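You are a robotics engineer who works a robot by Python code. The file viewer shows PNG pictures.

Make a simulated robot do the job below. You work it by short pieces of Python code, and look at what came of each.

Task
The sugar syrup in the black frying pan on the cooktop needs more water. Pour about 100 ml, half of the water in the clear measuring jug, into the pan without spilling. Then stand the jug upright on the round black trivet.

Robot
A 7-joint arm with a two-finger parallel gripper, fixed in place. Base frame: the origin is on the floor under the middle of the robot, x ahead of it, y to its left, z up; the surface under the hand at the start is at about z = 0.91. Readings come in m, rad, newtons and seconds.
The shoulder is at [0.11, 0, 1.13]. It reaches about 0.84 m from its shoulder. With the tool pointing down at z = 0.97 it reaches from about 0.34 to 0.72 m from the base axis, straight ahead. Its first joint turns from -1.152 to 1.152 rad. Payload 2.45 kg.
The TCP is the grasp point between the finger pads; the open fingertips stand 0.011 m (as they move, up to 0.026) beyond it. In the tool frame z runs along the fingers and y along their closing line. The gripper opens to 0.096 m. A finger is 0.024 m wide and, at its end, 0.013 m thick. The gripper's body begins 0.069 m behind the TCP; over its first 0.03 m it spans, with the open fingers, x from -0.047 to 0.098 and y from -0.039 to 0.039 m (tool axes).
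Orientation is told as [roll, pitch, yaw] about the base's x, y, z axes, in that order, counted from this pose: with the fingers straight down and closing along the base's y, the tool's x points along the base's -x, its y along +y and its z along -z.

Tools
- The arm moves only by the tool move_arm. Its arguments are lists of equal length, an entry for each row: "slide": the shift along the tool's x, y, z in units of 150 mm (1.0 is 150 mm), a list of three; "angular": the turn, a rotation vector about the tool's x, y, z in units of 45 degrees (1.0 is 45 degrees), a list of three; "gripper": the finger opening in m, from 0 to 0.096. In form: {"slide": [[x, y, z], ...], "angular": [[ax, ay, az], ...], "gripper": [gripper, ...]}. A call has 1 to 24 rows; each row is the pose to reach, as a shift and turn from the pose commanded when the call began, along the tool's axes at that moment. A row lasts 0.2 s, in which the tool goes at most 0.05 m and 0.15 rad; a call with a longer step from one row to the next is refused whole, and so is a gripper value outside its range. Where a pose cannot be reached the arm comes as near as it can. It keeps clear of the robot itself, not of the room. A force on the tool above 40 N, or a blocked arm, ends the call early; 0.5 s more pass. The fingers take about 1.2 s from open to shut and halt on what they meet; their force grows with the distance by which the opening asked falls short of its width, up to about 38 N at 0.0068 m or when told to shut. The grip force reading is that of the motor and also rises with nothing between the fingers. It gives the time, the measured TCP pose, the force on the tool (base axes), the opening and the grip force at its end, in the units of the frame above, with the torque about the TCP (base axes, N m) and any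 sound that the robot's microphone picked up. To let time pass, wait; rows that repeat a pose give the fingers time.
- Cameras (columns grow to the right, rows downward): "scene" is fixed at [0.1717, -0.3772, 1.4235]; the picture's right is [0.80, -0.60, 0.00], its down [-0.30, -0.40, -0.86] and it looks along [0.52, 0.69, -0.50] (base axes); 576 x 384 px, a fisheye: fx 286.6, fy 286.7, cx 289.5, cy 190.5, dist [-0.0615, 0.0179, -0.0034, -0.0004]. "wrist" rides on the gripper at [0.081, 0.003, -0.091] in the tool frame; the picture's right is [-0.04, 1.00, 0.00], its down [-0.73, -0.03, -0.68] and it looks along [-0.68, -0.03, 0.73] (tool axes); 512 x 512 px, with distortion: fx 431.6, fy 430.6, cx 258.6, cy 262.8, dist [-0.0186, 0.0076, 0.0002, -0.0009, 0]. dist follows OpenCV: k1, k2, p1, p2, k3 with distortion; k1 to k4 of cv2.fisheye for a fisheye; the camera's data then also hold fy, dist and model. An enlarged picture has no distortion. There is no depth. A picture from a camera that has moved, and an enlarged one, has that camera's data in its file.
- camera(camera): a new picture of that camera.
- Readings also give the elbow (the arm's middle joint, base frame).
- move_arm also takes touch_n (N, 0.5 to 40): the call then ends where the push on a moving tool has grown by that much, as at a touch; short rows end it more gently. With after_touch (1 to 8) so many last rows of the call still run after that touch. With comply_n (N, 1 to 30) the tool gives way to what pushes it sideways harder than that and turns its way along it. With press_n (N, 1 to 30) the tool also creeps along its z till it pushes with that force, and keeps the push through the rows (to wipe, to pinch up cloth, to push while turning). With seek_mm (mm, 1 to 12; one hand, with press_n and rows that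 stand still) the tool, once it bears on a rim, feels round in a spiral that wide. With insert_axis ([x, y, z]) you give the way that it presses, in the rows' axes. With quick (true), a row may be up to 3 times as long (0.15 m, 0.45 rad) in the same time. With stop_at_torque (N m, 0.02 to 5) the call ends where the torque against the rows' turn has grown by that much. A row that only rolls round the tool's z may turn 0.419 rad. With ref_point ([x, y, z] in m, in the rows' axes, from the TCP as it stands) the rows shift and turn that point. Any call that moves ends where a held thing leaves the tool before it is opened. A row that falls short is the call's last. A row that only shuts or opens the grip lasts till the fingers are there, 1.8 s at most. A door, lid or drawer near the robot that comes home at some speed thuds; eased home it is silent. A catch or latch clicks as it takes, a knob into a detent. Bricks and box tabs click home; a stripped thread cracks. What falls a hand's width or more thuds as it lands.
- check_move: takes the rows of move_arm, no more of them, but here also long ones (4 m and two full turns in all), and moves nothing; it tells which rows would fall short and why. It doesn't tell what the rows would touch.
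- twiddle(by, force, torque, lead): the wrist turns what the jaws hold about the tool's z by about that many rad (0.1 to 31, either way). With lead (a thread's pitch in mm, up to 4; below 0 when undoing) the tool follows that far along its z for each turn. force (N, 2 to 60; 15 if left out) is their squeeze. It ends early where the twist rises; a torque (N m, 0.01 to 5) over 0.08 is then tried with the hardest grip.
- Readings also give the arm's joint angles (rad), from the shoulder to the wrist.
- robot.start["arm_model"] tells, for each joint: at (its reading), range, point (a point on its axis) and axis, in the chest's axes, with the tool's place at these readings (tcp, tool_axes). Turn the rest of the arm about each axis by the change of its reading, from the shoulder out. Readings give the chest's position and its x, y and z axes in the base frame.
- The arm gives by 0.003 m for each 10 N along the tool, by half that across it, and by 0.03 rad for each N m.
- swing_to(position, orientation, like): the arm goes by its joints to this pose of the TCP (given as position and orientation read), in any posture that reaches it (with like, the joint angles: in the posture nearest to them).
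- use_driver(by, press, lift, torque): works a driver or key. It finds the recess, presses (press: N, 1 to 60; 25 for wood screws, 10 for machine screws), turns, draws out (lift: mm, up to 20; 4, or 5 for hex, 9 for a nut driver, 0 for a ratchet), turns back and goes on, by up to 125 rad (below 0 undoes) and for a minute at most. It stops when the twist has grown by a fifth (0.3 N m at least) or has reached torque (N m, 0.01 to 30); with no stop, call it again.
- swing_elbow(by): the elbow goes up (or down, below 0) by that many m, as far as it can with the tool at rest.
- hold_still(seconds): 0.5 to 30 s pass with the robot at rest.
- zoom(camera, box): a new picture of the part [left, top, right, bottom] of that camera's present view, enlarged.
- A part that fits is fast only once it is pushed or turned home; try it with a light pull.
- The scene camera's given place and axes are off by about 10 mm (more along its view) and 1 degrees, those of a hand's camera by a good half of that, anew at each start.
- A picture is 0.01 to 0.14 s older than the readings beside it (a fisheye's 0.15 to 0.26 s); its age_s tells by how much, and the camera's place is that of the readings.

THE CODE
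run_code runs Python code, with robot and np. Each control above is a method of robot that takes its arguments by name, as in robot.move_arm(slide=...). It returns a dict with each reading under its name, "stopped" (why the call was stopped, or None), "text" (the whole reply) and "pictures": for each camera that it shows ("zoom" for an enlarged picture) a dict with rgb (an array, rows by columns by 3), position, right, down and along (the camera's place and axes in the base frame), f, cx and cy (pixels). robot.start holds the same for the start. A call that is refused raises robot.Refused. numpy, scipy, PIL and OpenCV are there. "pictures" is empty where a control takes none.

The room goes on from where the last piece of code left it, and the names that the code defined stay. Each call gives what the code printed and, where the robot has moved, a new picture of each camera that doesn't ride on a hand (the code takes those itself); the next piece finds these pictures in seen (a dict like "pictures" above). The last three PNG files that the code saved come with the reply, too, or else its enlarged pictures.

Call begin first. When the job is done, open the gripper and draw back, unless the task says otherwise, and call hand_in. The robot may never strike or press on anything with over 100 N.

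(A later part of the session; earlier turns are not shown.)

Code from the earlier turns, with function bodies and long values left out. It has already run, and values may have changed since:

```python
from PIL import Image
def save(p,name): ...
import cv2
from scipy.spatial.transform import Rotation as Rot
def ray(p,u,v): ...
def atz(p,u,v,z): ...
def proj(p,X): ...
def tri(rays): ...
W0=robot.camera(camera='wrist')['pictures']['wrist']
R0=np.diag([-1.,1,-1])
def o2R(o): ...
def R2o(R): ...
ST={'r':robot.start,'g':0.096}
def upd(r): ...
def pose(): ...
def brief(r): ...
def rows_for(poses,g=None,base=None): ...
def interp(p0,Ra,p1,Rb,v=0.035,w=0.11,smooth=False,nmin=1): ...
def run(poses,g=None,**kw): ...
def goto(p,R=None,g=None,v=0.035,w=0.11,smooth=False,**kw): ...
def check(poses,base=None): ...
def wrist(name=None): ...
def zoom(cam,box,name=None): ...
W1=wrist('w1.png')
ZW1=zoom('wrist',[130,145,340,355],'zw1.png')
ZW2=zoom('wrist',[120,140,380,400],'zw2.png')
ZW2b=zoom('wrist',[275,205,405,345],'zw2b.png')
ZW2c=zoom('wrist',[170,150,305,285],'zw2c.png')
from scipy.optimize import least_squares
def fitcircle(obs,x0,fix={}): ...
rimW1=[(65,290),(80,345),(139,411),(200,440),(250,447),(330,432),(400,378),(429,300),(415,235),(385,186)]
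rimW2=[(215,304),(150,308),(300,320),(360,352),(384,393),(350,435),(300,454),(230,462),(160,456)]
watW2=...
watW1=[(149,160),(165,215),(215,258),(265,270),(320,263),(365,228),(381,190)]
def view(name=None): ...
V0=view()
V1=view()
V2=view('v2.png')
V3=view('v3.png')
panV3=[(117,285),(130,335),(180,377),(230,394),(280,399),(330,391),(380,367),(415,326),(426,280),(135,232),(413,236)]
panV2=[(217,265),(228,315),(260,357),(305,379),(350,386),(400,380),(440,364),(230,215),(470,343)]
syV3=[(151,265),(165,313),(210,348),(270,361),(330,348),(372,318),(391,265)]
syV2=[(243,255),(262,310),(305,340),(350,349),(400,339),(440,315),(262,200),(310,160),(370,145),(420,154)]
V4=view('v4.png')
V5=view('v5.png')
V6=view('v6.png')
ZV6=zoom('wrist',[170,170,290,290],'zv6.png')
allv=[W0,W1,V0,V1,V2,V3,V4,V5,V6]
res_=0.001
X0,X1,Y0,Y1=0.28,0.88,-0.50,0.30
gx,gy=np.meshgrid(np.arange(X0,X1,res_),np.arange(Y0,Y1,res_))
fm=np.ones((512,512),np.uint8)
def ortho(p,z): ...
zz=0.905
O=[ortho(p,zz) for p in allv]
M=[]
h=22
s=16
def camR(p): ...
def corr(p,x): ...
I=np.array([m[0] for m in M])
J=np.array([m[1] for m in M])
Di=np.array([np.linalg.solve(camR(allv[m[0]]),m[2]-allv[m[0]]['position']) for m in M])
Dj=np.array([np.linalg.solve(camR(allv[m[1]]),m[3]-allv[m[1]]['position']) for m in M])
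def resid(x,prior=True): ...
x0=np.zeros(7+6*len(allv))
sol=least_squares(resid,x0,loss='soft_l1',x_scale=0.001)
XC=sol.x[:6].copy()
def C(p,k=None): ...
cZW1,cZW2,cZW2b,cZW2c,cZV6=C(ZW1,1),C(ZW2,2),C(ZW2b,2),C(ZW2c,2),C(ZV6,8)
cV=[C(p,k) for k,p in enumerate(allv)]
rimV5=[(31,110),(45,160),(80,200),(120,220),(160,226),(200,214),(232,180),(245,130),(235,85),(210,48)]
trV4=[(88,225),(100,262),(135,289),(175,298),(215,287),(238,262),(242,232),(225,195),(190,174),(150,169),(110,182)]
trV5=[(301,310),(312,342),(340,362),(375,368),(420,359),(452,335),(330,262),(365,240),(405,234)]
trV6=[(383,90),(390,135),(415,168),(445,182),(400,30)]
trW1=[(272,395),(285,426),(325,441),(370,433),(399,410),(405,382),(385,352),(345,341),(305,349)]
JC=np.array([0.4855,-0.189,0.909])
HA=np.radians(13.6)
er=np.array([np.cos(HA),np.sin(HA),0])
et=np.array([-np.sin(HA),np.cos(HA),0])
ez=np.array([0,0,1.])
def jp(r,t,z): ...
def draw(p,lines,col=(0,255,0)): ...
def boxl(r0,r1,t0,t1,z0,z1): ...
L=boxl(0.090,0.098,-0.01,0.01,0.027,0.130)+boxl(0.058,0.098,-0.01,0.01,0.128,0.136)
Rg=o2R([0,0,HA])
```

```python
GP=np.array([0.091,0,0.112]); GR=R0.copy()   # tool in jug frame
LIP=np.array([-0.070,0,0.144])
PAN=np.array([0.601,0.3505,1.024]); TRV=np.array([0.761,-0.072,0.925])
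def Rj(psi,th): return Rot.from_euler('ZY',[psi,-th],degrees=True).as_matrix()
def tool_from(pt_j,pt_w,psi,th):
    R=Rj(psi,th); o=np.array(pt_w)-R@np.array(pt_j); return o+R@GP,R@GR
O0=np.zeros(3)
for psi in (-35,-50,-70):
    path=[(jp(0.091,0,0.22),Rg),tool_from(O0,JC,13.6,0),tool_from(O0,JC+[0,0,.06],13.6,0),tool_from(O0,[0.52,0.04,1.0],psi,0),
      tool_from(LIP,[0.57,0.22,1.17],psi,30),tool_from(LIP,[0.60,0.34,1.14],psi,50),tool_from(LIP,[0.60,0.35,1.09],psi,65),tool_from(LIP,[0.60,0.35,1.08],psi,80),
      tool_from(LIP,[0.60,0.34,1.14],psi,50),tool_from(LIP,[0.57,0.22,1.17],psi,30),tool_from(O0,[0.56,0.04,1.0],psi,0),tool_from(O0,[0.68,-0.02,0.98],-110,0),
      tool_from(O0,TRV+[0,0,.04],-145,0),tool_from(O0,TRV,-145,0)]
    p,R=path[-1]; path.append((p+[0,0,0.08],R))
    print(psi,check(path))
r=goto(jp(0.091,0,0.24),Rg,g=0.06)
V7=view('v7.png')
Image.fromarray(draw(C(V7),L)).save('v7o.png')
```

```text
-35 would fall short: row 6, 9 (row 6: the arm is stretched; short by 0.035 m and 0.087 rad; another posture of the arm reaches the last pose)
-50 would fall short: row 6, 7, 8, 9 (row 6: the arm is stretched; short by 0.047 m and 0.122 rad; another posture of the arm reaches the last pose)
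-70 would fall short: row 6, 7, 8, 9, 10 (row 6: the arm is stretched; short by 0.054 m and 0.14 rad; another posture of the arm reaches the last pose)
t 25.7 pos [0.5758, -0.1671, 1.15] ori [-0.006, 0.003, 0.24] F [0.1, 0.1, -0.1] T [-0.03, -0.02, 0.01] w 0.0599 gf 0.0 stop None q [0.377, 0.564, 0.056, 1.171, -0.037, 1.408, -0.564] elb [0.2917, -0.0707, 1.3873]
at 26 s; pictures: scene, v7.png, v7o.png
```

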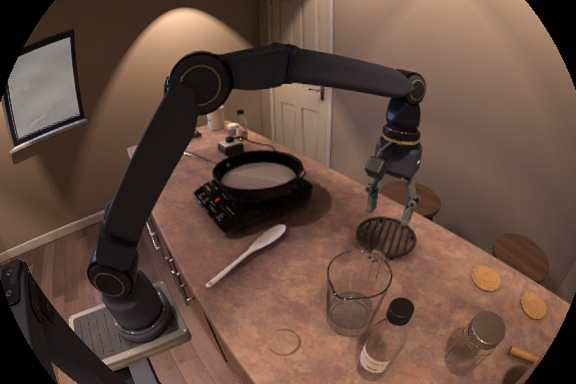

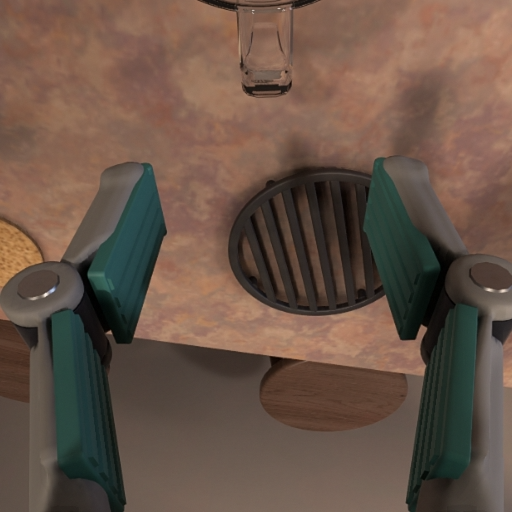

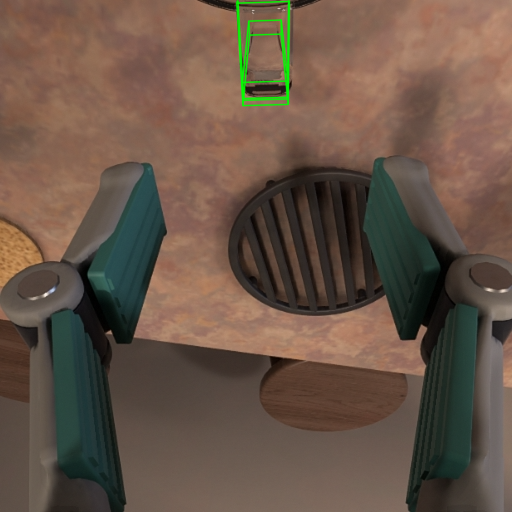

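```python
SH=np.array([0.11,0,1.13])
def wd(p,R): return np.linalg.norm(p-0.2166*R[:,2]-SH)
for psi in (-20,-30):
    path=[tool_from(O0,JC,13.6,0),tool_from(O0,JC+[0,0,.06],13.6,0),tool_from(O0,[0.50,-0.03,0.99],psi,0),
      tool_from(LIP,[0.47,0.08,1.14],psi,45),tool_from(LIP,[0.53,0.25,1.13],psi,50),tool_from(LIP,[0.575,0.335,1.115],psi,55),tool_from(LIP,[0.585,0.345,1.09],psi,65),tool_from(LIP,[0.585,0.345,1.075],psi,80),
      tool_from(LIP,[0.575,0.335,1.115],psi,55),tool_from(LIP,[0.47,0.08,1.14],psi,45),tool_from(O0,[0.52,0.0,1.0],psi,0),tool_from(O0,[0.65,-0.03,0.98],-110,0),
      tool_from(O0,TRV+[0,0,.03],-150,0),tool_from(O0,TRV,-150,0)]
    p,R=path[-1]; path.append((p+[0,0,0.07],R))
    print(psi,check(path),[round(wd(*x),3) for x in path])
# retained volume model
g=0.001
xs,ys,zs=np.meshgrid(np.arange(-0.06,0.06,g)+g/2,np.arange(-0.06,0.06,g)+g/2,np.arange(0.003,0.145,g)+g/2,indexing='ij')
ins=np.hypot(xs,ys)<0.0478+0.066*zs
xi,zi=xs[ins],zs[ins]
for lipx in (-0.069,-0.0574):
    print(lipx,[(th,int(((xi-lipx)*np.sin(np.radians(th))+(zi-0.144)*np.cos(np.radians(th))<0).sum()/1000)) for th in range(58,84,2)])
print((zi<0.0297).sum()/1000,(zi<0.121).sum()/1000)
```

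```text
-20 every row is in reach [np.float64(0.505), np.float64(0.521), np.float64(0.515), np.float64(0.437), np.float64(0.525), np.float64(0.586), np.float64(0.568), np.float64(0.534), np.float64(0.586), np.float64(0.437), np.float64(0.535), np.float64(0.552), np.float64(0.604), np.float64(0.597), np.float64(0.615)]
-30 every row is in reach [np.float64(0.505), np.float64(0.521), np.float64(0.511), np.float64(0.438), np.float64(0.53), np.float64(0.595), np.float64(0.584), np.float64(0.56), np.float64(0.595), np.float64(0.438), np.float64(0.53), np.float64(0.552), np.float64(0.604), np.float64(0.597), np.float64(0.615)]
-0.069 [(58, 295), (60, 253), (62, 214), (64, 177), (66, 143), (68, 112), (70, 84), (72, 59), (74, 38), (76, 21), (78, 8), (80, 1), (82, 0)]
-0.0574 [(58, 425), (60, 381), (62, 338), (64, 297), (66, 258), (68, 220), (70, 185), (72, 152), (74, 121), (76, 92), (78, 67), (80, 44), (82, 24)]
202.724 1000.072
at 26 s; pictures: scene
```

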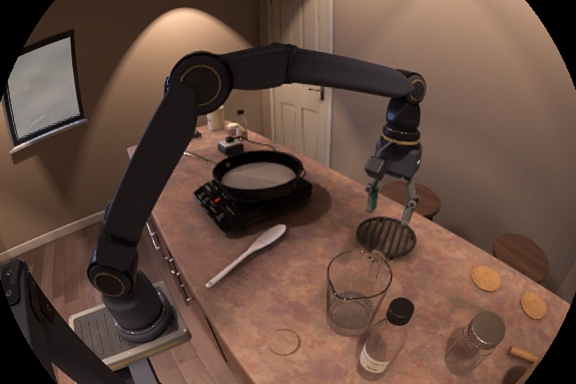

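```python
r=goto(jp(0.091,0.0005,0.18),Rg,g=0.05,v=0.02)
r=goto(jp(0.091,0.0005,0.112),Rg,v=0.01,touch_n=5)
for i in range(3):
    r=upd(robot.hold_still(seconds=4)); print(r['wrist_force'],r['torque'])
print(r['text'])
V8=view('v8.png')
zoom('scene',[320,150,450,340],'zs.png');
```

```text
t 27.4 pos [0.5707, -0.1678, 1.0877] ori [0.004, -0.001, 0.24] F [0.4, 1.2, 0.3] T [0.02, -0.02, 0.03] w 0.05 gf 0.1 stop None q [0.384, 0.592, 0.056, 1.339, -0.03, 1.215, -0.567] elb [0.2969, -0.0754, 1.3824]
t 30.4 pos [0.5759, -0.1667, 1.0206] ori [0.002, -0.001, 0.24] F [0.8, -0.1, -0.6] T [0.0, -0.01, 0.01] w 0.05 gf 0.1 stop None q [0.379, 0.677, 0.052, 1.422, -0.035, 1.044, -0.56] elb [0.3166, -0.0793, 1.3632]
[0.3, 0.1, 0.0] [0.0, 0.0, 0.0]
[0.0, -0.2, -0.1] [0.0, 0.02, -0.03]
[-0.2, -0.2, 0.2] [-0.01, -0.04, -0.02]
time: 42.4
position: [0.5759, -0.1667, 1.0209]
orientation: [0.002, -0.001, 0.24]
wrist_force: [-0.2, -0.2, 0.2]
mean force: [0.05, 0.06, -0.06]
torque: [-0.01, -0.04, -0.02]
gripper_width: 0.05
grasp_force: 0.1
joint angles: [0.379, 0.675, 0.052, 1.422, -0.035, 1.044, -0.56]
elbow: [0.3166, -0.0793, 1.3632]
chest position: [0.1097, 0.0009, 1.1304]
chest axes: [[1.0, 0.0, 0.0], [0.0, 1.0, 0.0], [0.0, 0.0, 1.0]]
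at 43 s; pictures: scene, v8.png, zs.png
```

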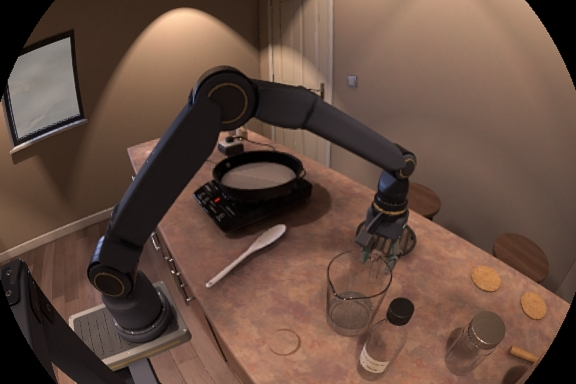

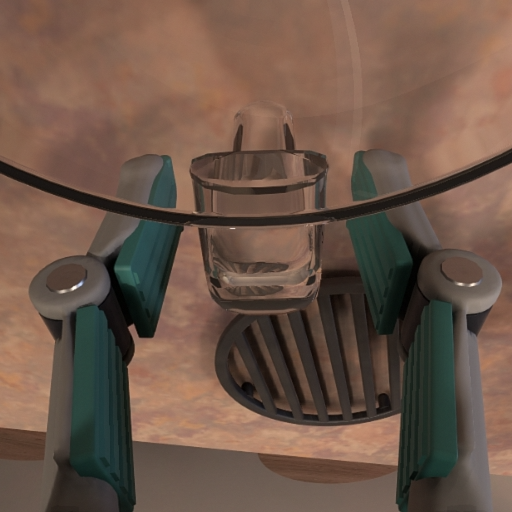

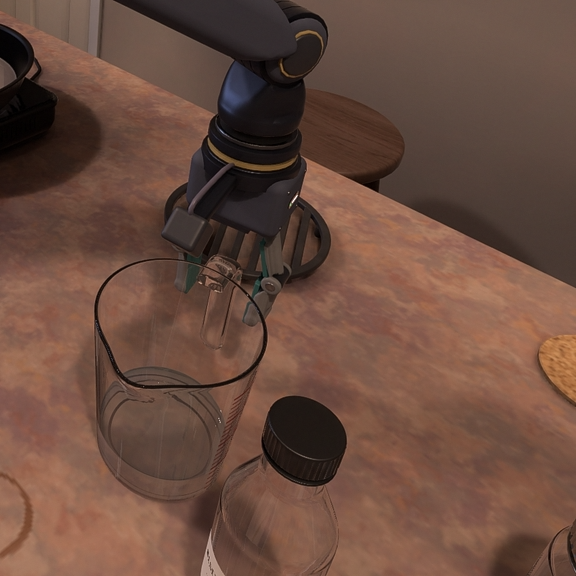

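```python
p0,Rt=pose(); c=C(V8)
for nm,(u,v),y in [('L tip near',(171,157),-.025),('L tip far',(184,222),-.025),('L top near',(131,268),-.025),('L top far',(153,336),-.025),('R tip near',(355,153),.025),('R tip far',(346,220),.025),('R top near',(392,263),.025),('R top far',(381,333),.025)]:
    o,d=ray(c,u,v); o=Rt.T@(o-p0); d=Rt.T@d; X=o+d*(y-o[1])/d[1]; Xw=p0+Rt@X-JC
    print(nm,X,'jug r,z',round(Xw@er,4),round(Xw[2],4))
Image.fromarray(draw(c,L)).save('v8o.png')
```

```text
L tip near [ 0.0154 -0.025   0.0188] jug r,z 0.0778 0.093
L tip far [-0.0066 -0.025   0.0192] jug r,z 0.0998 0.0927
L top near [ 0.0177 -0.025  -0.026 ] jug r,z 0.0754 0.1378
L top far [-0.0025 -0.025  -0.0262] jug r,z 0.0956 0.1381
R tip near [0.0108 0.025  0.0264] jug r,z 0.0823 0.0855
R tip far [-0.0133  0.025   0.027 ] jug r,z 0.1064 0.085
R top near [ 0.012   0.025  -0.0201] jug r,z 0.081 0.132
R top far [-0.0062  0.025  -0.0236] jug r,z 0.0992 0.1355
at 43 s; pictures: v8o.png
```

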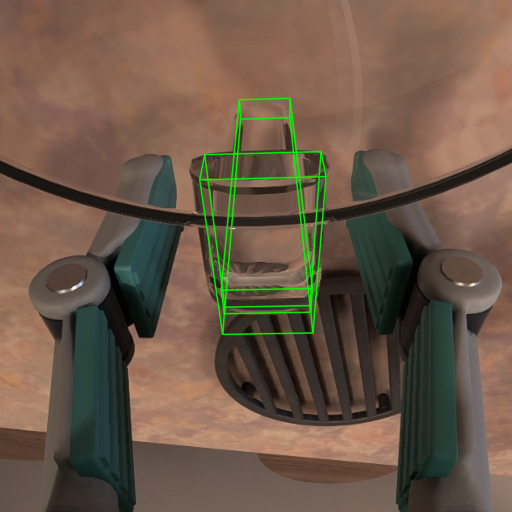

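```python
def grip(gs):
    r=upd(robot.move_arm(slide=[[0,0,0]]*len(gs),angular=[[0,0,0]]*len(gs),gripper=list(gs))); ST['g']=gs[-1]; brief(r); return r
def weigh(s=6):
    r=upd(robot.hold_still(seconds=s)); print('mean force',r.get('mean force'),'T',r['torque'],'w',r['gripper_width'],'ori',r['orientation']); return np.array(r['mean force'])
grip([0.03]); grip([0.02]); grip([0.0,0.0,0.0])
weigh(2)
V9=view('v9.png')
p0,Rt=pose()
GRASP=(p0.copy(),Rt.copy())
r=goto(p0+[0,0,0.025],Rt,v=0.004)
weigh(8)
V10=view('v10.png')
ZS3=zoom('scene',[315,205,425,340],'zs.png')
```

```text
t 43.8 pos [0.5759, -0.1667, 1.0209] ori [0.002, -0.001, 0.24] F [-0.4, -0.3, -0.3] T [-0.02, 0.04, 0.02] w 0.0299 gf 0.1 stop None q [0.379, 0.675, 0.052, 1.422, -0.035, 1.044, -0.56] elb [0.3166, -0.0793, 1.3632]
t 44.5 pos [0.576, -0.1667, 1.0209] ori [0.002, -0.001, 0.24] F [1.3, 0.7, 0.8] T [0.0, 0.04, 0.0] w 0.0221 gf 7.0 stop None q [0.379, 0.675, 0.052, 1.422, -0.035, 1.044, -0.56] elb [0.3166, -0.0793, 1.3632]
t 45.9 pos [0.576, -0.1668, 1.0209] ori [0.002, -0.001, 0.24] F [-0.6, 0.2, -0.1] T [0.01, -0.01, 0.01] w 0.0221 gf 36.7 stop None q [0.379, 0.675, 0.052, 1.422, -0.035, 1.044, -0.56] elb [0.3166, -0.0793, 1.3632]
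mean force [0.11, 0.02, 0.01] T [0.0, 0.01, 0.0] w 0.0221 ori [0.002, -0.001, 0.24]
t 50.1 pos [0.5757, -0.1666, 1.048] ori [-0.003, -0.004, 0.239] F [-0.2, 0.0, -3.1] T [0.04, -0.16, 0.0] w 0.0221 gf 36.6 stop None q [0.377, 0.641, 0.051, 1.395, -0.035, 1.101, -0.559] elb [0.3102, -0.0794, 1.3726]
mean force [0.36, 0.19, -1.52] T [-0.03, -0.07, 0.02] w 0.0221 ori [-0.004, 0.001, 0.24]
at 59 s; pictures: scene, v9.png, v10.png, zs.png
```

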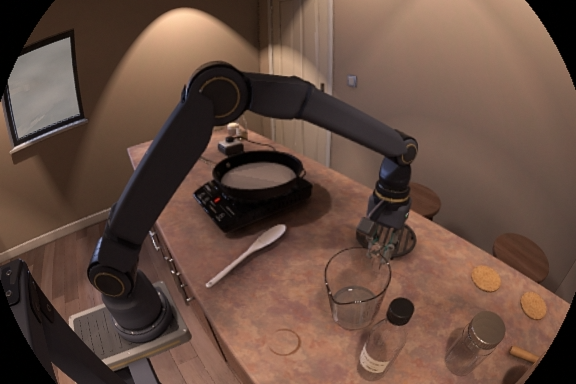

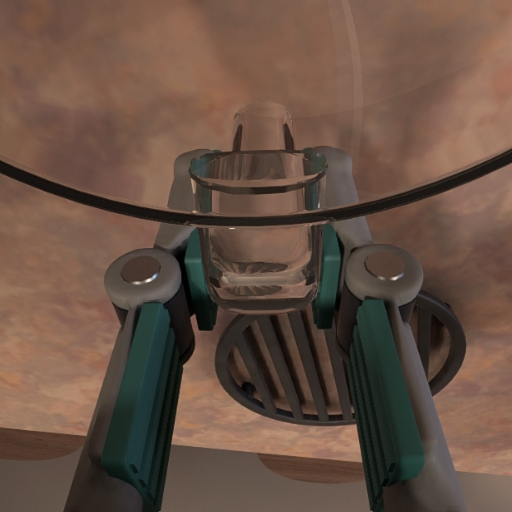

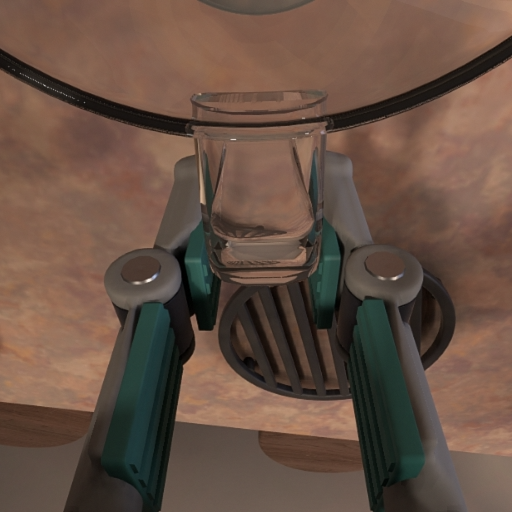

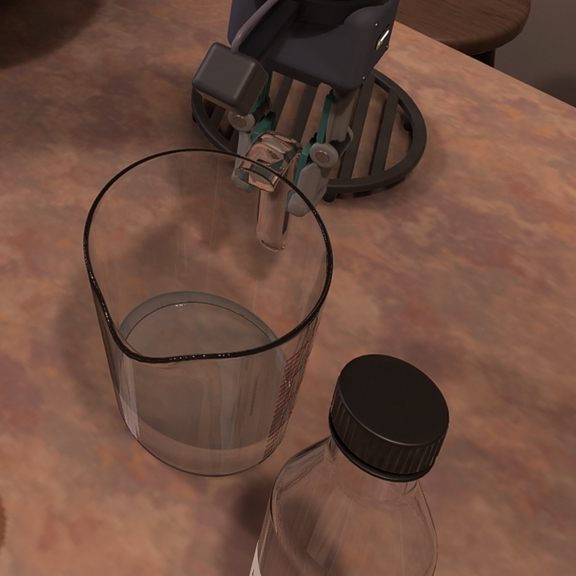

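```python
r=goto(GRASP[0]+[0,0,0.004],GRASP[1],v=0.002)
weigh(2)
V11=view('v11.png')
r=goto(GRASP[0],GRASP[1],v=0.001,touch_n=6)
weigh(2)
V12=view('v12.png')
ZS3=zoom('scene',[315,205,425,340],'zs.png')
```

```text
t 61.5 pos [0.5749, -0.1669, 1.0238] ori [0.002, 0.002, 0.241] F [1.1, -0.2, 0.3] T [-0.1, 0.14, 0.06] w 0.0221 gf 36.4 stop None q [0.379, 0.677, 0.051, 1.414, -0.037, 1.058, -0.56] elb [0.3182, -0.0826, 1.3625]
mean force [0.51, -0.5, 0.18] T [-0.07, 0.09, 0.05] w 0.0221 ori [0.0, 0.002, 0.241]
t 64.9 pos [0.5764, -0.1671, 1.0217] ori [0.005, 0.002, 0.238] F [-0.4, 1.1, 1.6] T [0.04, 0.04, -0.05] w 0.0221 gf 36.2 stop None q [0.377, 0.682, 0.051, 1.412, -0.035, 1.052, -0.56] elb [0.3191, -0.081, 1.3604]
mean force [-0.13, 0.87, 1.66] T [-0.03, 0.1, -0.04] w 0.0221 ori [0.005, 0.001, 0.238]
at 67 s; pictures: scene, v11.png, v12.png, zs.png
```

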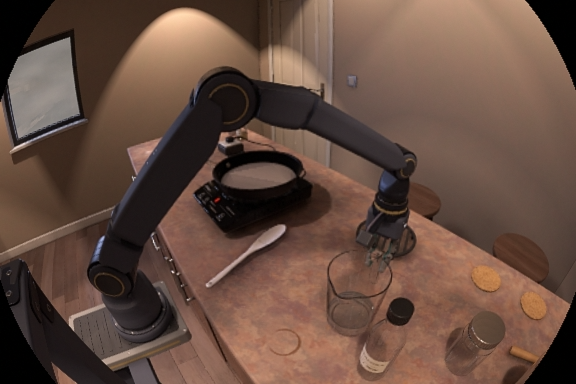

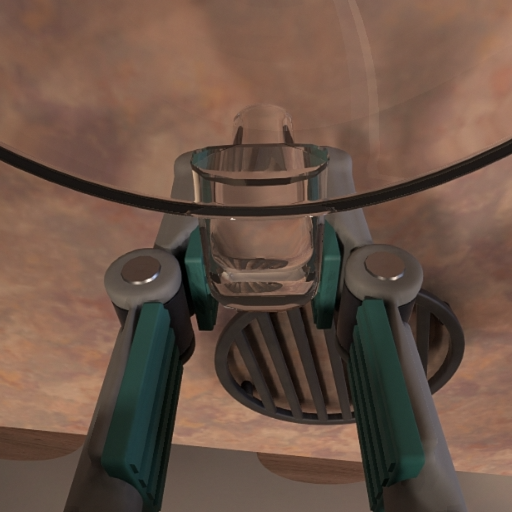

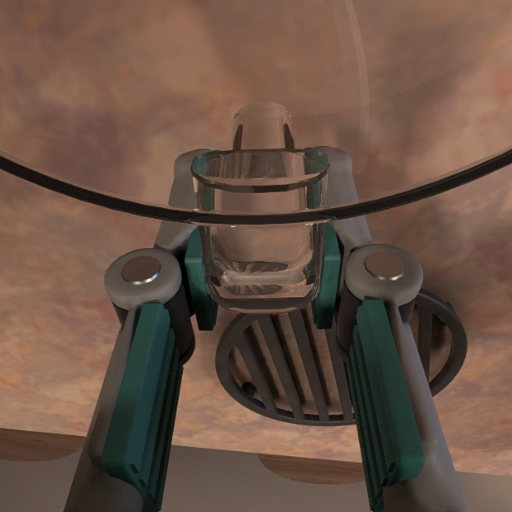

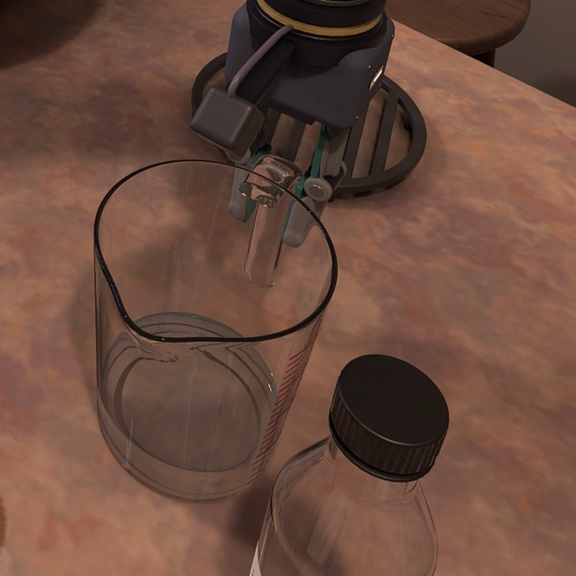

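```python
grip([0.05])
p0,Rt=pose()
r=goto(p0+[0,0,0.13],Rg,v=0.02)
GP=np.array([0.0955,0,0.100]); GR=np.array([[0,0,1.],[-1,0,0],[0,-1,0]]).T
print(np.linalg.det(GR))
pg,RG=tool_from(O0,JC,13.6,0); print(pg,R2o(RG))
pre=pg+et*0.10
for psi in (80,95,110):
    path=[(np.array([0.55,-0.05,1.15]),o2R([0,0,-0.6])),(np.array([0.55,-0.05,1.12]),o2R([0,0,HA-np.pi/2])),(pre+[0,0,0.06],RG),(pre,RG),(pg,RG),tool_from(O0,JC+[0,0,.06],13.6,0),tool_from(O0,[0.53,-0.05,1.07],50,0),
      tool_from(LIP,[0.59,0.25,1.22],psi,0),tool_from(LIP,[0.59,0.35,1.13],psi,50),tool_from(LIP,[0.60,0.35,1.09],psi,65),tool_from(LIP,[0.60,0.35,1.075],psi,80),
      tool_from(LIP,[0.59,0.35,1.13],psi,50),tool_from(LIP,[0.59,0.25,1.22],psi,0),
      tool_from(O0,TRV+[0,0,.1],80,0),tool_from(O0,TRV,80,0)]
    p,R=path[-1]; path.append((p-R[:,2]*0.1,R))
    print(psi,check(path),[float(round(wd(*x),3)) for x in path])
```

```text
t 69.0 pos [0.5762, -0.1673, 1.022] ori [0.003, 0.001, 0.239] F [0.5, 0.3, 0.4] T [0.02, -0.01, 0.05] w 0.05 gf 0.1 stop None q [0.379, 0.679, 0.051, 1.415, -0.035, 1.049, -0.56] elb [0.3194, -0.0823, 1.3656]
t 70.8 pos [0.5761, -0.1668, 1.1512] ori [0.003, 0.001, 0.239] F [0.3, 0.6, 0.8] T [0.03, 0.0, -0.01] w 0.05 gf 0.1 stop None q [0.379, 0.571, 0.054, 1.155, -0.026, 1.417, -0.567] elb [0.2946, -0.0734, 1.3846]
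1.0
solution.py:74: UserWarning: Gimbal lock detected. Setting third angle to zero since it is not possible to uniquely determine all angles.
[ 0.5783 -0.1665  1.009 ] [-1.8082  1.5708  0.    ]
80 every row is in reach [0.502, 0.489, 0.423, 0.436, 0.437, 0.424, 0.357, 0.541, 0.609, 0.584, 0.551, 0.609, 0.541, 0.458, 0.47, 0.379]
95 every row is in reach [0.502, 0.489, 0.423, 0.436, 0.437, 0.424, 0.357, 0.47, 0.543, 0.522, 0.494, 0.543, 0.47, 0.458, 0.47, 0.379]
110 would fall short: row 8, 9, 10, 11, 12, 13, 14 (row 8: joint 6 at its end (1 is at the shoulder); short by 0.281 m and 3.979 rad; another posture of the arm reaches the last pose) [0.502, 0.489, 0.423, 0.436, 0.437, 0.424, 0.357, 0.4, 0.478, 0.463, 0.444, 0.478, 0.4, 0.458, 0.47, 0.379]
at 71 s; pictures: scene
```

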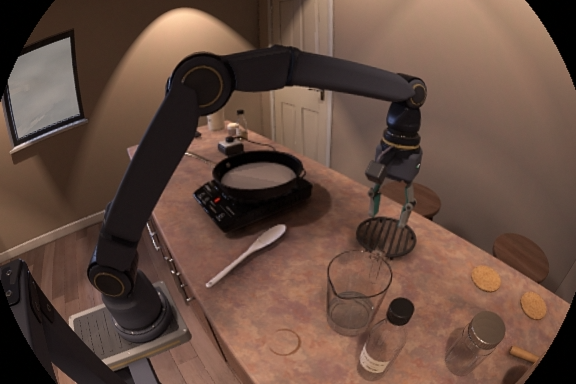

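```python
import warnings; warnings.filterwarnings('ignore')
AM=robot.start['arm_model']; CH=np.array([0.1097,0.0009,1.1304])
qa=np.array(AM['at']); rng=np.array(AM['range']); Pt=np.array(AM['point']); Ax=np.array(AM['axis']); Ax/=np.linalg.norm(Ax,axis=1)[:,None]
def fk(q):
    R=np.eye(3); t=np.zeros(3); pts=[];axs=[]
    for i in range(7):
        pts.append(R@Pt[i]+t+CH); axs.append(R@Ax[i])
        Ri=Rot.from_rotvec(Ax[i]*(q[i]-qa[i])).as_matrix()
        t=R@(Pt[i]-Ri@Pt[i])+t; R=R@Ri
    return R@np.array(AM['tcp'])+t+CH,R@np.array(AM['tool_axes']).T,np.array(pts),np.array(axs)
def ik(q,p,R,it=30):
    q=q.copy()
    for k in range(it):
        pc,Rc,pts,axs=fk(q)
        e=np.concatenate([p-pc,0.3*Rot.from_matrix(R@Rc.T).as_rotvec()])
        if np.linalg.norm(e)<1e-4: break
        Jm=np.vstack([np.cross(axs,pc-pts).T,0.3*axs.T])
        q+=Jm.T@np.linalg.solve(Jm@Jm.T+1e-4*np.eye(6),e)
    return q,np.linalg.norm(e)
def simpath(path,q=None,show=True):
    q=np.array(ST['r']['joint angles']) if q is None else q
    pc,Rc,_,_=fk(q)
    for p,R in path:
        for pp,RR in interp(pc,Rc,p,R,0.02,0.06): q,e=ik(q,pp,RR)
        pc,Rc,pts,_=fk(q)
        if show: print(q.round(2),'err',round(e,4),'elb',pts[3].round(2),'wr',pts[5].round(2),'LIM' if ((q<rng[:,0])|(q>rng[:,1])).any() else '')
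    return q
print(fk(np.array(ST['r']['joint angles']))[:2],pose())
def grasp_R(pitch,camup):
    a=np.radians(pitch); z=np.array([0,-np.cos(a),-np.sin(a)]); x=np.array([0,-np.sin(a),np.cos(a)])*(1 if camup else -1)
    return np.stack([x,np.cross(z,x),z],1)
for pitch,camup,y0 in [(0,True,HA+np.pi/2),(35,False,HA-np.pi/2)]:
    GR=grasp_R(pitch,camup); pg,RG=tool_from(O0,JC,13.6,0); pre=pg-RG[:,2]*0.08; psi=90
    path=[(np.array([0.55,-0.05,1.15]),o2R([0,0,y0])),(pre+[0,0,0.06],RG),(pre,RG),(pg,RG),tool_from(O0,JC+[0,0,.06],13.6,0),tool_from(O0,[0.55,-0.05,1.07],50,0),
      tool_from(LIP,[0.59,0.25,1.22],psi,0),tool_from(LIP,[0.59,0.35,1.13],psi,50),tool_from(LIP,[0.60,0.35,1.075],psi,80),
      tool_from(LIP,[0.59,0.25,1.22],psi,0),tool_from(O0,TRV+[0,0,.1],80,0),tool_from(O0,TRV,80,0)]
    print(pitch,camup); simpath(path); print(check(path))
```

```text
(array([ 0.5759, -0.1673,  1.1517]), array([[-0.972 , -0.2352,  0.0005],
       [-0.2352,  0.972 ,  0.0036],
       [-0.0013,  0.0034, -1.    ]])) (array([ 0.5761, -0.1668,  1.1512]), array([[-0.9716, -0.2367, -0.0017],
       [-0.2367,  0.9716,  0.0027],
       [ 0.001 ,  0.003 , -1.    ]]))
0 True
[ 0.4   0.41  0.4   1.44 -0.16  1.32 -1.8 ] err 0.0 elb [ 0.26 -0.05  1.42] wr [ 0.55 -0.05  1.37] 
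[-0.32  0.85 -0.03  1.84 -1.51  1.57 -0.46] err 0.0 elb [0.36 0.08 1.32] wr [0.51 0.12 1.07] 
[-0.32  1.01 -0.03  1.78 -1.5   1.57 -0.35] err 0.0 elb [0.38 0.09 1.28] wr [0.51 0.12 1.01] 
[-0.19  1.02 -0.11  1.77 -1.64  1.44 -0.35] err 0.0 elb [0.39 0.05 1.28] wr [0.53 0.04 1.01] 
[-0.2   0.86 -0.12  1.82 -1.64  1.43 -0.46] err 0.0 elb [0.37 0.05 1.32] wr [0.53 0.04 1.07] 
[-0.44  0.51  0.01  2.03 -1.93  1.34 -0.56] err 0.0 elb [0.27 0.08 1.4 ] wr [0.45 0.16 1.17] 
[-0.85  0.78  0.24  1.49 -2.06  1.25 -0.85] err 0.0 elb [0.27 0.19 1.34] wr [0.37 0.42 1.18] 
[-0.89  0.92  0.38  1.05 -2.01  1.26 -0.33] err 0.0 elb [0.27 0.22 1.31] wr [0.37 0.49 1.23] 
[-0.73  0.75  0.43  1.39 -2.08  1.26  0.35] err 0.0 elb [0.28 0.17 1.35] wr [0.38 0.42 1.23] 
[-0.85  0.78  0.23  1.49 -2.05  1.25 -0.85] err 0.0 elb [0.27 0.19 1.34] wr [0.37 0.42 1.18] 
[-0.16  0.79 -0.04  1.67 -2.76  0.91 -0.21] err 0.0 elb [0.36 0.04 1.34] wr [0.56 0.06 1.12] 
[-0.15  1.03 -0.03  1.61 -2.79  1.09 -0.14] err 0.0 elb [0.4  0.04 1.27] wr [0.56 0.06 1.02] 
every row is in reach
35 False
[-0.03  0.4  -0.2   1.44  0.08  1.31  1.16] err 0.0001 elb [ 0.26 -0.    1.42] wr [ 0.55 -0.05  1.37] 
[-0.54  0.51 -0.49  1.79 -0.91  0.98  2.02] err 0.0 elb [0.27 0.08 1.4 ] wr [0.52 0.07 1.24] 
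[-0.54  0.64 -0.5   1.84 -0.94  0.87  2.16] err 0.0 elb [0.3  0.1  1.38] wr [0.52 0.07 1.18] 
[-0.41  0.78 -0.54  1.81 -1.02  0.68  2.21] err 0.0 elb [0.34 0.09 1.34] wr [0.54 0.01 1.13] 
[-0.4   0.64 -0.53  1.79 -0.97  0.78  2.06] err 0.0 elb [0.31 0.07 1.38] wr [0.54 0.01 1.19] 
[-0.67  0.33 -0.38  1.83 -1.09  0.77  1.77] err 0.0 elb [0.22 0.07 1.43] wr [0.48 0.14 1.29] 
[-0.96  0.67 -0.04  1.22 -1.    0.87  1.47] err 0.0 elb [0.24 0.18 1.37] wr [0.41 0.42 1.3 ] 
[-1.09  0.62 -0.29  1.3  -1.16  0.29  2.41] err 0.0 elb [0.21 0.18 1.38] wr [0.41 0.39 1.31] 
[-1.61  1.03 -1.44  1.71 -0.44 -0.62  2.82] err 0.0 elb [0.13 0.28 1.29] wr [0.42 0.3  1.25] LIM
[-1.56  1.2  -1.6   1.22 -2.26 -0.82  3.57] err 0.0 elb [0.14 0.3  1.25] wr [0.41 0.42 1.3 ] LIM
[-0.66  0.87 -0.97  1.4  -1.9  -0.33  2.54] err 0.0 elb [0.33 0.14 1.33] wr [0.6  0.05 1.25] 
[-0.59  0.99 -0.8   1.48 -1.11 -0.21  1.77] err 0.0001 elb [0.35 0.14 1.29] wr [0.6  0.05 1.15] 
every row is in reach
at 71 s; pictures: scene
```

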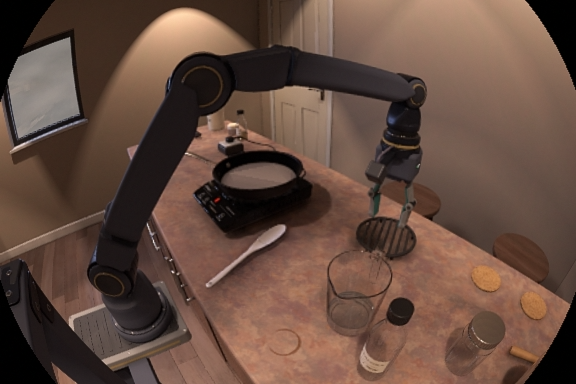

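```python
GR=grasp_R(0,True); pg,RG=tool_from(O0,JC,13.6,0)
pre=pg-RG[:,2]*0.07
r=goto([0.56,-0.07,1.16],o2R([0,0,HA+np.pi/2]),g=0.03)
r=goto(pre+[0,0,0.10],RG,w=0.09)
print(pose()[1],RG)
V13=view('v13.png')
```

```text
t 74.1 pos [0.5598, -0.0695, 1.1598] ori [-0.01, 0.004, 1.805] F [0.2, 0.6, -1.1] T [0.01, 0.0, 0.0] w 0.0295 gf 0.0 stop None q [0.421, 0.44, 0.387, 1.37, -0.166, 1.351, -1.84] elb [0.262, -0.0536, 1.4079]
t 78.1 pos [0.5638, -0.0985, 1.109] ori [0.253, 1.564, 2.063] F [0.1, 0.0, 0.3] T [0.03, 0.03, 0.01] w 0.0295 gf 0.0 stop None q [-0.291, 0.738, -0.028, 1.857, -1.532, 1.567, -0.548] elb [0.3375, 0.0667, 1.3481]
[[ 0.0032 -0.9715  0.2369]
 [-0.006  -0.2369 -0.9715]
 [ 1.      0.0017 -0.0066]] [[ 0.     -0.972   0.2351]
 [ 0.     -0.2351 -0.972 ]
 [ 1.      0.      0.    ]]
at 79 s; pictures: scene, v13.png
```

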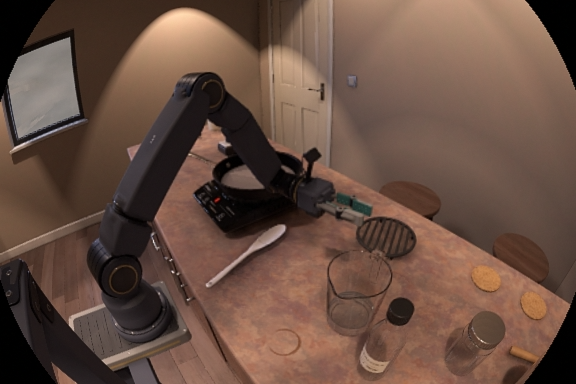

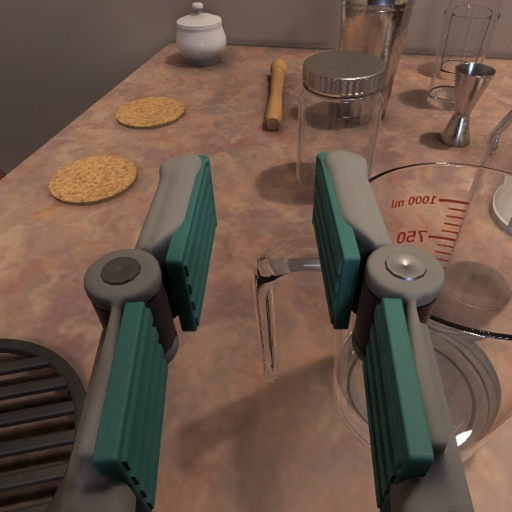

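```python
r=goto(pre+[0,0,0.03],RG,v=0.02)
r=goto(pre,RG,v=0.01,touch_n=5)
V14=view()
L=boxl(0.091,0.099,-0.011,0.011,0.030,0.130)+boxl(0.058,0.099,-0.011,0.011,0.128,0.136)
Image.fromarray(draw(C(V14),L)).save('v14o.png')
zoom('wrist',[170,30,370,230],'zw.png');
```

```text
t 79.9 pos [0.5591, -0.0991, 1.0393] ori [2.372, 1.569, -2.104] F [-0.4, 0.8, -0.1] T [-0.01, -0.02, 0.0] w 0.0295 gf 0.0 stop None q [-0.281, 0.923, -0.01, 1.824, -1.532, 1.578, -0.396] elb [0.3724, 0.0737, 1.3013]
t 81.6 pos [0.5627, -0.0995, 1.0089] ori [2.601, 1.57, -1.877] F [-0.2, 0.1, -0.1] T [0.0, 0.01, 0.01] w 0.0295 gf 0.0 stop None q [-0.283, 1.011, -0.016, 1.777, -1.531, 1.574, -0.356] elb [0.3879, 0.0808, 1.2757]
at 82 s; pictures: scene, v14o.png, zw.png
```

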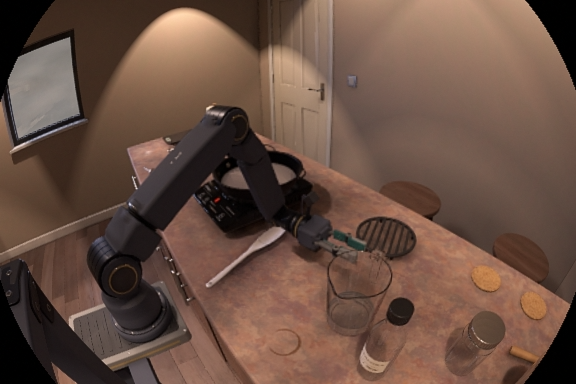

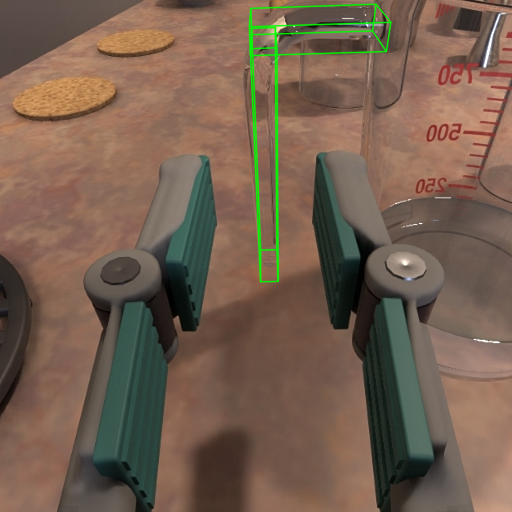

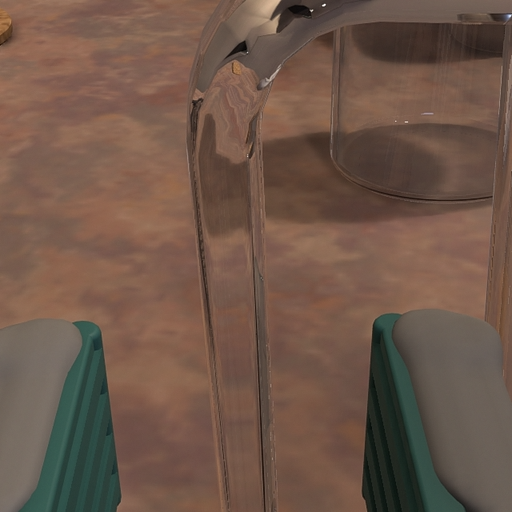

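```python
ZV14=zoom('wrist',[170,30,370,230]); ZV14b=zoom('wrist',[190,140,350,300],'zw.png')
def onplane(p,u,v,t=0):
    o,d=ray(p,u,v); X=o+d*((t-(o-JC)@et)/(d@et))-JC; return round(float(X@er),4),round(float(X[2]),4)
c=C(ZV14)
for l,rr_ in [((190,100),(265,100)),((186,145),(260,145)),((192,210),(264,210)),((203,320),(269,320)),((211,420),(273,420)),((219,505),(277,505))]:
    print(onplane(c,*l),onplane(c,*rr_))
print('wall',onplane(c,499,100),onplane(c,486,310))
p0,Rt=pose(); print('tcp r,t,z',(p0-JC)@er,(p0-JC)@et,(p0-JC)[2])
c=C(V14)
for nm,(u,v) in [('Ltip top',(208,157)),('Rtip top',(317,154)),('Lrear top',(187,262)),('Rrear top',(343,260))]:
    o,d=ray(c,u,v); o=Rt.T@(o-p0); d=Rt.T@d; print(nm,o+d*(0.012-o[0])/d[0])
```

```text
(0.1016, 0.1204) (0.0917, 0.1201)
(0.1024, 0.1146) (0.0924, 0.1143)
(0.1021, 0.1055) (0.092, 0.1052)
(0.1014, 0.0884) (0.0914, 0.0881)
(0.1009, 0.0703) (0.0909, 0.07)
(0.1003, 0.0528) (0.0902, 0.0525)
wall (0.061, 0.1191) (0.0588, 0.0888)
tcp r,t,z 0.09591286963335696 0.06856946433139664 0.09989999999999988
Ltip top [ 0.012  -0.0148  0.0251]
Rtip top [0.012  0.015  0.0251]
Lrear top [ 0.012  -0.0151 -0.0172]
Rrear top [ 0.012   0.0162 -0.0175]
at 82 s; pictures: zw.png
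```

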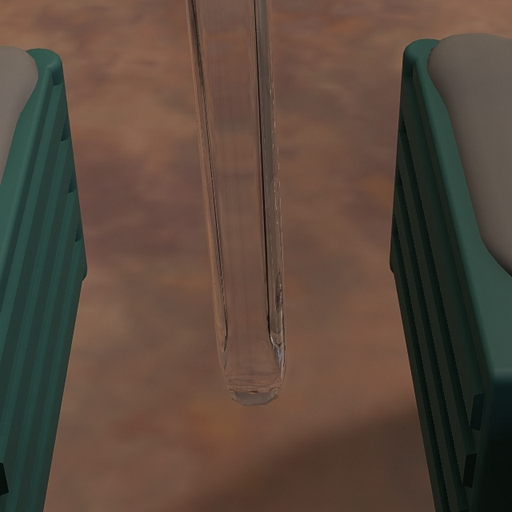

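```python
GR=Rot.from_euler('y',2,degrees=True).as_matrix()@grasp_R(0,True)
GP=np.array([0.0966,0.002,0.095])
pg,RG=tool_from(O0,JC,13.6,0)
r=goto(pg-RG[:,2]*0.06,RG,v=0.01)
r=goto(pg,RG,v=0.006,touch_n=2.5)
p0,Rt=pose(); print('tcp r,t,z',(p0-JC)@er,(p0-JC)@et,(p0-JC)[2])
F0=weigh(10)
V15=view('v15.png')
ZS3=zoom('scene',[305,215,425,340],'zs.png')
```

```text
t 82.8 pos [0.564, -0.1055, 1.0034] ori [1.543, 1.536, -2.934] F [-0.5, -0.3, 0.1] T [-0.02, -0.03, 0.0] w 0.0295 gf 0.1 stop None q [-0.272, 1.025, -0.023, 1.77, -1.541, 1.56, -0.384] elb [0.3872, 0.0765, 1.2709]
t 85.6 pos [0.5814, -0.1628, 1.0045] ori [1.509, 1.537, -2.967] F [0.4, 0.9, -0.6] T [0.0, -0.01, 0.0] w 0.0295 gf 0.1 stop None q [-0.168, 1.028, -0.073, 1.751, -1.646, 1.473, -0.389] elb [0.3967, 0.0475, 1.2721]
tcp r,t,z 0.09937178331877047 0.0029152495686195212 0.09549999999999992
mean force [0.07, -0.02, 0.01] T [0.01, 0.03, 0.01] w 0.0295 ori [1.524, 1.538, -2.951]
at 96 s; pictures: scene, v15.png, zs.png
```

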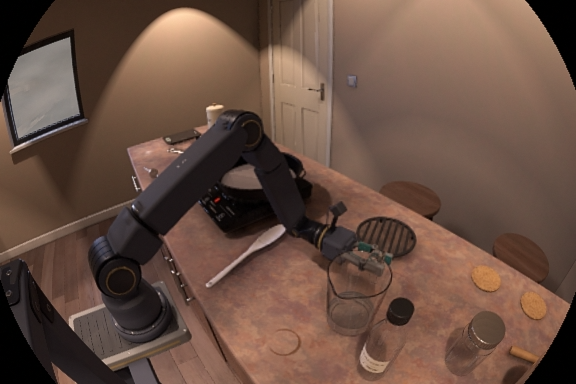

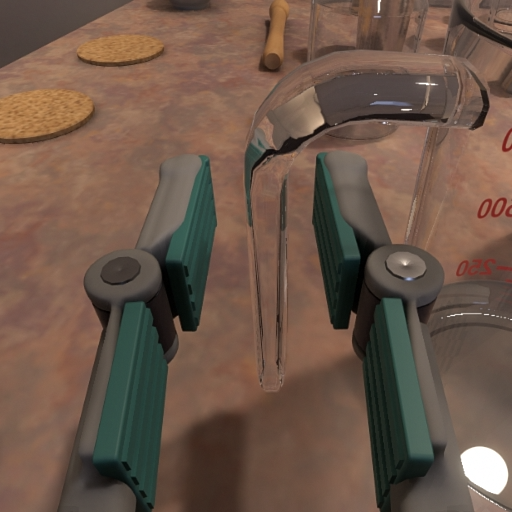

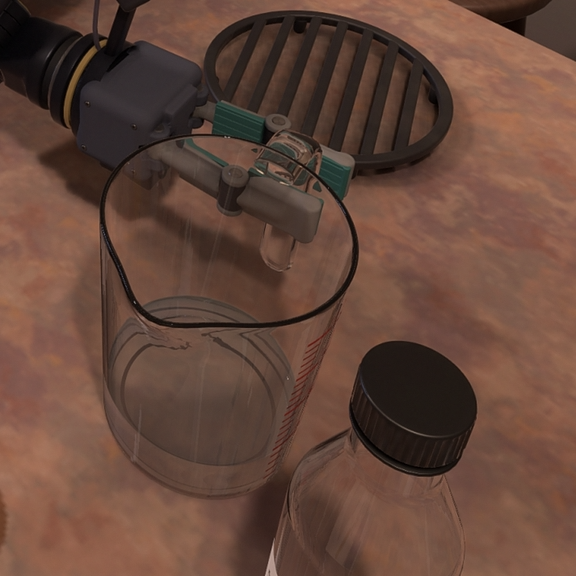

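```python
grip([0.016]); grip([0.008]); grip([0.0,0.0,0.0])
weigh(2)
V16=view('v16.png')
CMD=[pose()[0].copy(),pose()[1].copy()]
GRASP=(CMD[0].copy(),CMD[1].copy())
def run(poses,g=None,**kw):
    if g is not None: ST['g']=g
    for i in range(0,len(poses),24):
        ch=poses[i:i+24]
        r=upd(robot.move_arm(**rows_for(ch,base=tuple(CMD)),**kw))
        pm,Rm=pose()
        if r['stopped'] or np.linalg.norm(pm-ch[-1][0])>0.008:
            print('STOP/SHORT',r['text']); CMD[0],CMD[1]=pm,Rm; r['bad']=True; break
        CMD[0],CMD[1]=ch[-1][0].copy(),ch[-1][1].copy()
    return r
def goto(p,R=None,g=None,v=0.035,w=0.11,smooth=False,**kw):
    R=CMD[1] if R is None else R
    r=run(interp(CMD[0],CMD[1],np.array(p,float),R,v,w,smooth),g,**kw); brief(r); return r
r=goto(CMD[0]+[0,0,0.02],v=0.004)
V17=view()
weigh(8)
V18=view('v18.png')
ZS3=zoom('scene',[305,205,425,340],'zs.png')
```

```text
t 96.8 pos [0.5787, -0.1648, 1.0041] ori [1.524, 1.538, -2.952] F [-0.2, 0.4, -0.1] T [0.02, -0.03, 0.0] w 0.0166 gf 0.1 stop None q [-0.168, 1.028, -0.075, 1.754, -1.648, 1.471, -0.387] elb [0.397, 0.0448, 1.2739]
t 97.6 pos [0.5787, -0.1648, 1.0041] ori [1.524, 1.537, -2.955] F [0.2, -0.4, -0.1] T [0.03, 0.0, -0.04] w 0.0092 gf 7.0 stop None q [-0.168, 1.028, -0.075, 1.754, -1.648, 1.471, -0.389] elb [0.397, 0.0448, 1.2739]
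t 103.2 pos [0.5787, -0.1648, 1.0041] ori [1.523, 1.537, -2.955] F [-0.6, 0.4, 0.7] T [0.0, 0.04, -0.03] w 0.0092 gf 7.4 stop None q [-0.168, 1.028, -0.075, 1.754, -1.648, 1.471, -0.389] elb [0.397, 0.0448, 1.2739]
mean force [-0.22, -0.11, 0.23] T [-0.03, 0.08, 0.01] w 0.0092 ori [1.523, 1.537, -2.955]
t 108.0 pos [0.5798, -0.1632, 1.0243] ori [1.654, 1.534, -2.819] F [0.8, 0.7, -0.3] T [0.0, -0.01, 0.03] w 0.0126 gf 2.4 stop None q [-0.175, 0.976, -0.082, 1.778, -1.649, 1.47, -0.419] elb [0.3882, 0.0472, 1.2874]
mean force [0.06, -0.03, -0.06] T [0.1, -0.32, 0.03] w 0.0097 ori [1.663, 1.542, -2.81]
at 117 s; pictures: scene, v16.png, v18.png, zs.png
```

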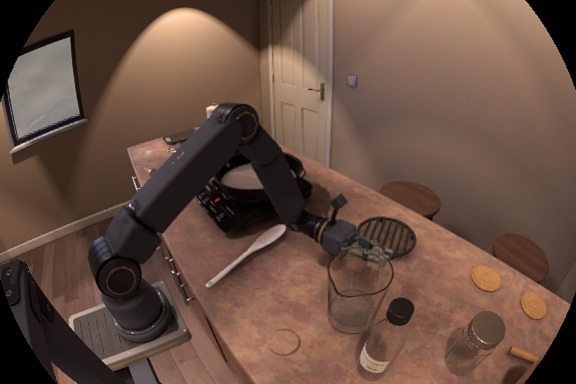

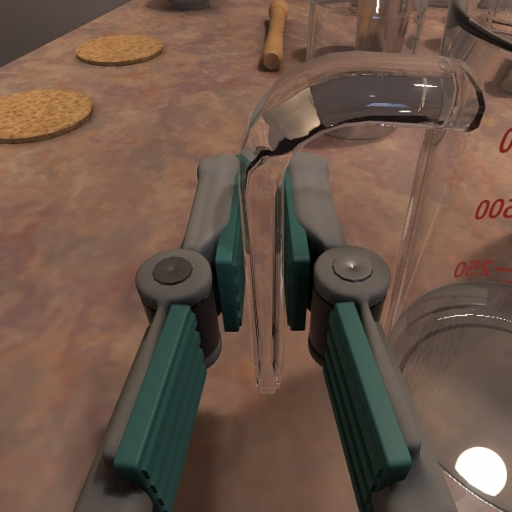

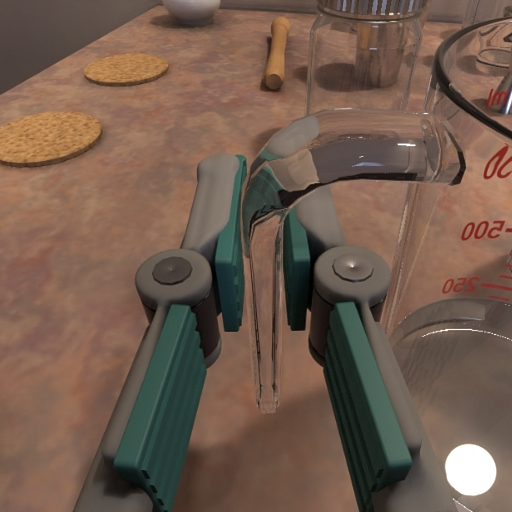

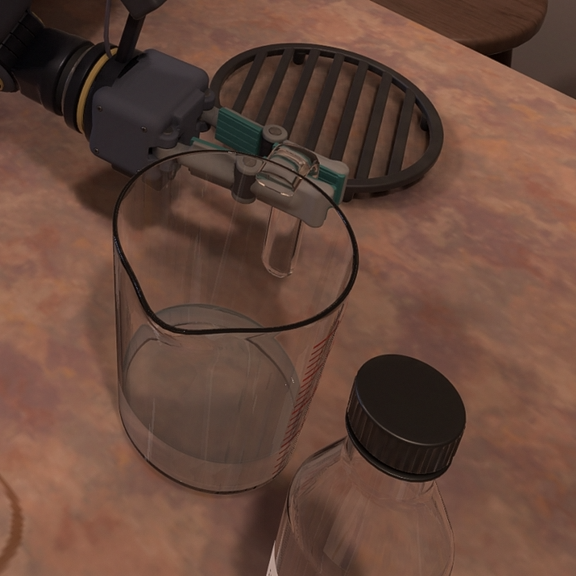

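```python
print(ST['r']['text'])
r=upd(robot.hold_still(seconds=3)); print(r['text'])
V19=view('v19.png')
save(V17,'v17.png')
ZS4=zoom('scene',[315,235,415,340],'zs.png')
```

```text
time: 117.0
position: [0.5799, -0.1638, 1.0236]
orientation: [1.663, 1.542, -2.81]
wrist_force: [0.0, 0.7, 0.5]
mean force: [-0.05, 0.49, 0.12]
torque: [0.09, -0.32, 0.03]
gripper_width: 0.0097
grasp_force: 37.9
joint angles: [-0.175, 0.976, -0.08, 1.778, -1.649, 1.47, -0.408]
elbow: [0.3882, 0.0472, 1.2874]
chest position: [0.1097, 0.0009, 1.1304]
chest axes: [[1.0, 0.0, 0.0], [0.0, 1.0, 0.0], [0.0, 0.0, 1.0]]
time: 120.0
position: [0.5799, -0.1639, 1.0236]
orientation: [1.664, 1.544, -2.809]
wrist_force: [0.6, 0.1, 0.0]
mean force: [0.05, -0.07, -0.01]
torque: [0.1, -0.3, 0.02]
gripper_width: 0.0097
grasp_force: 38.1
joint angles: [-0.175, 0.976, -0.08, 1.778, -1.649, 1.47, -0.408]
elbow: [0.3882, 0.0472, 1.2874]
chest position: [0.1097, 0.0009, 1.1304]
chest axes: [[1.0, 0.0, 0.0], [0.0, 1.0, 0.0], [0.0, 0.0, 1.0]]
at 121 s; pictures: scene, v19.png, v17.png, zs.png
```

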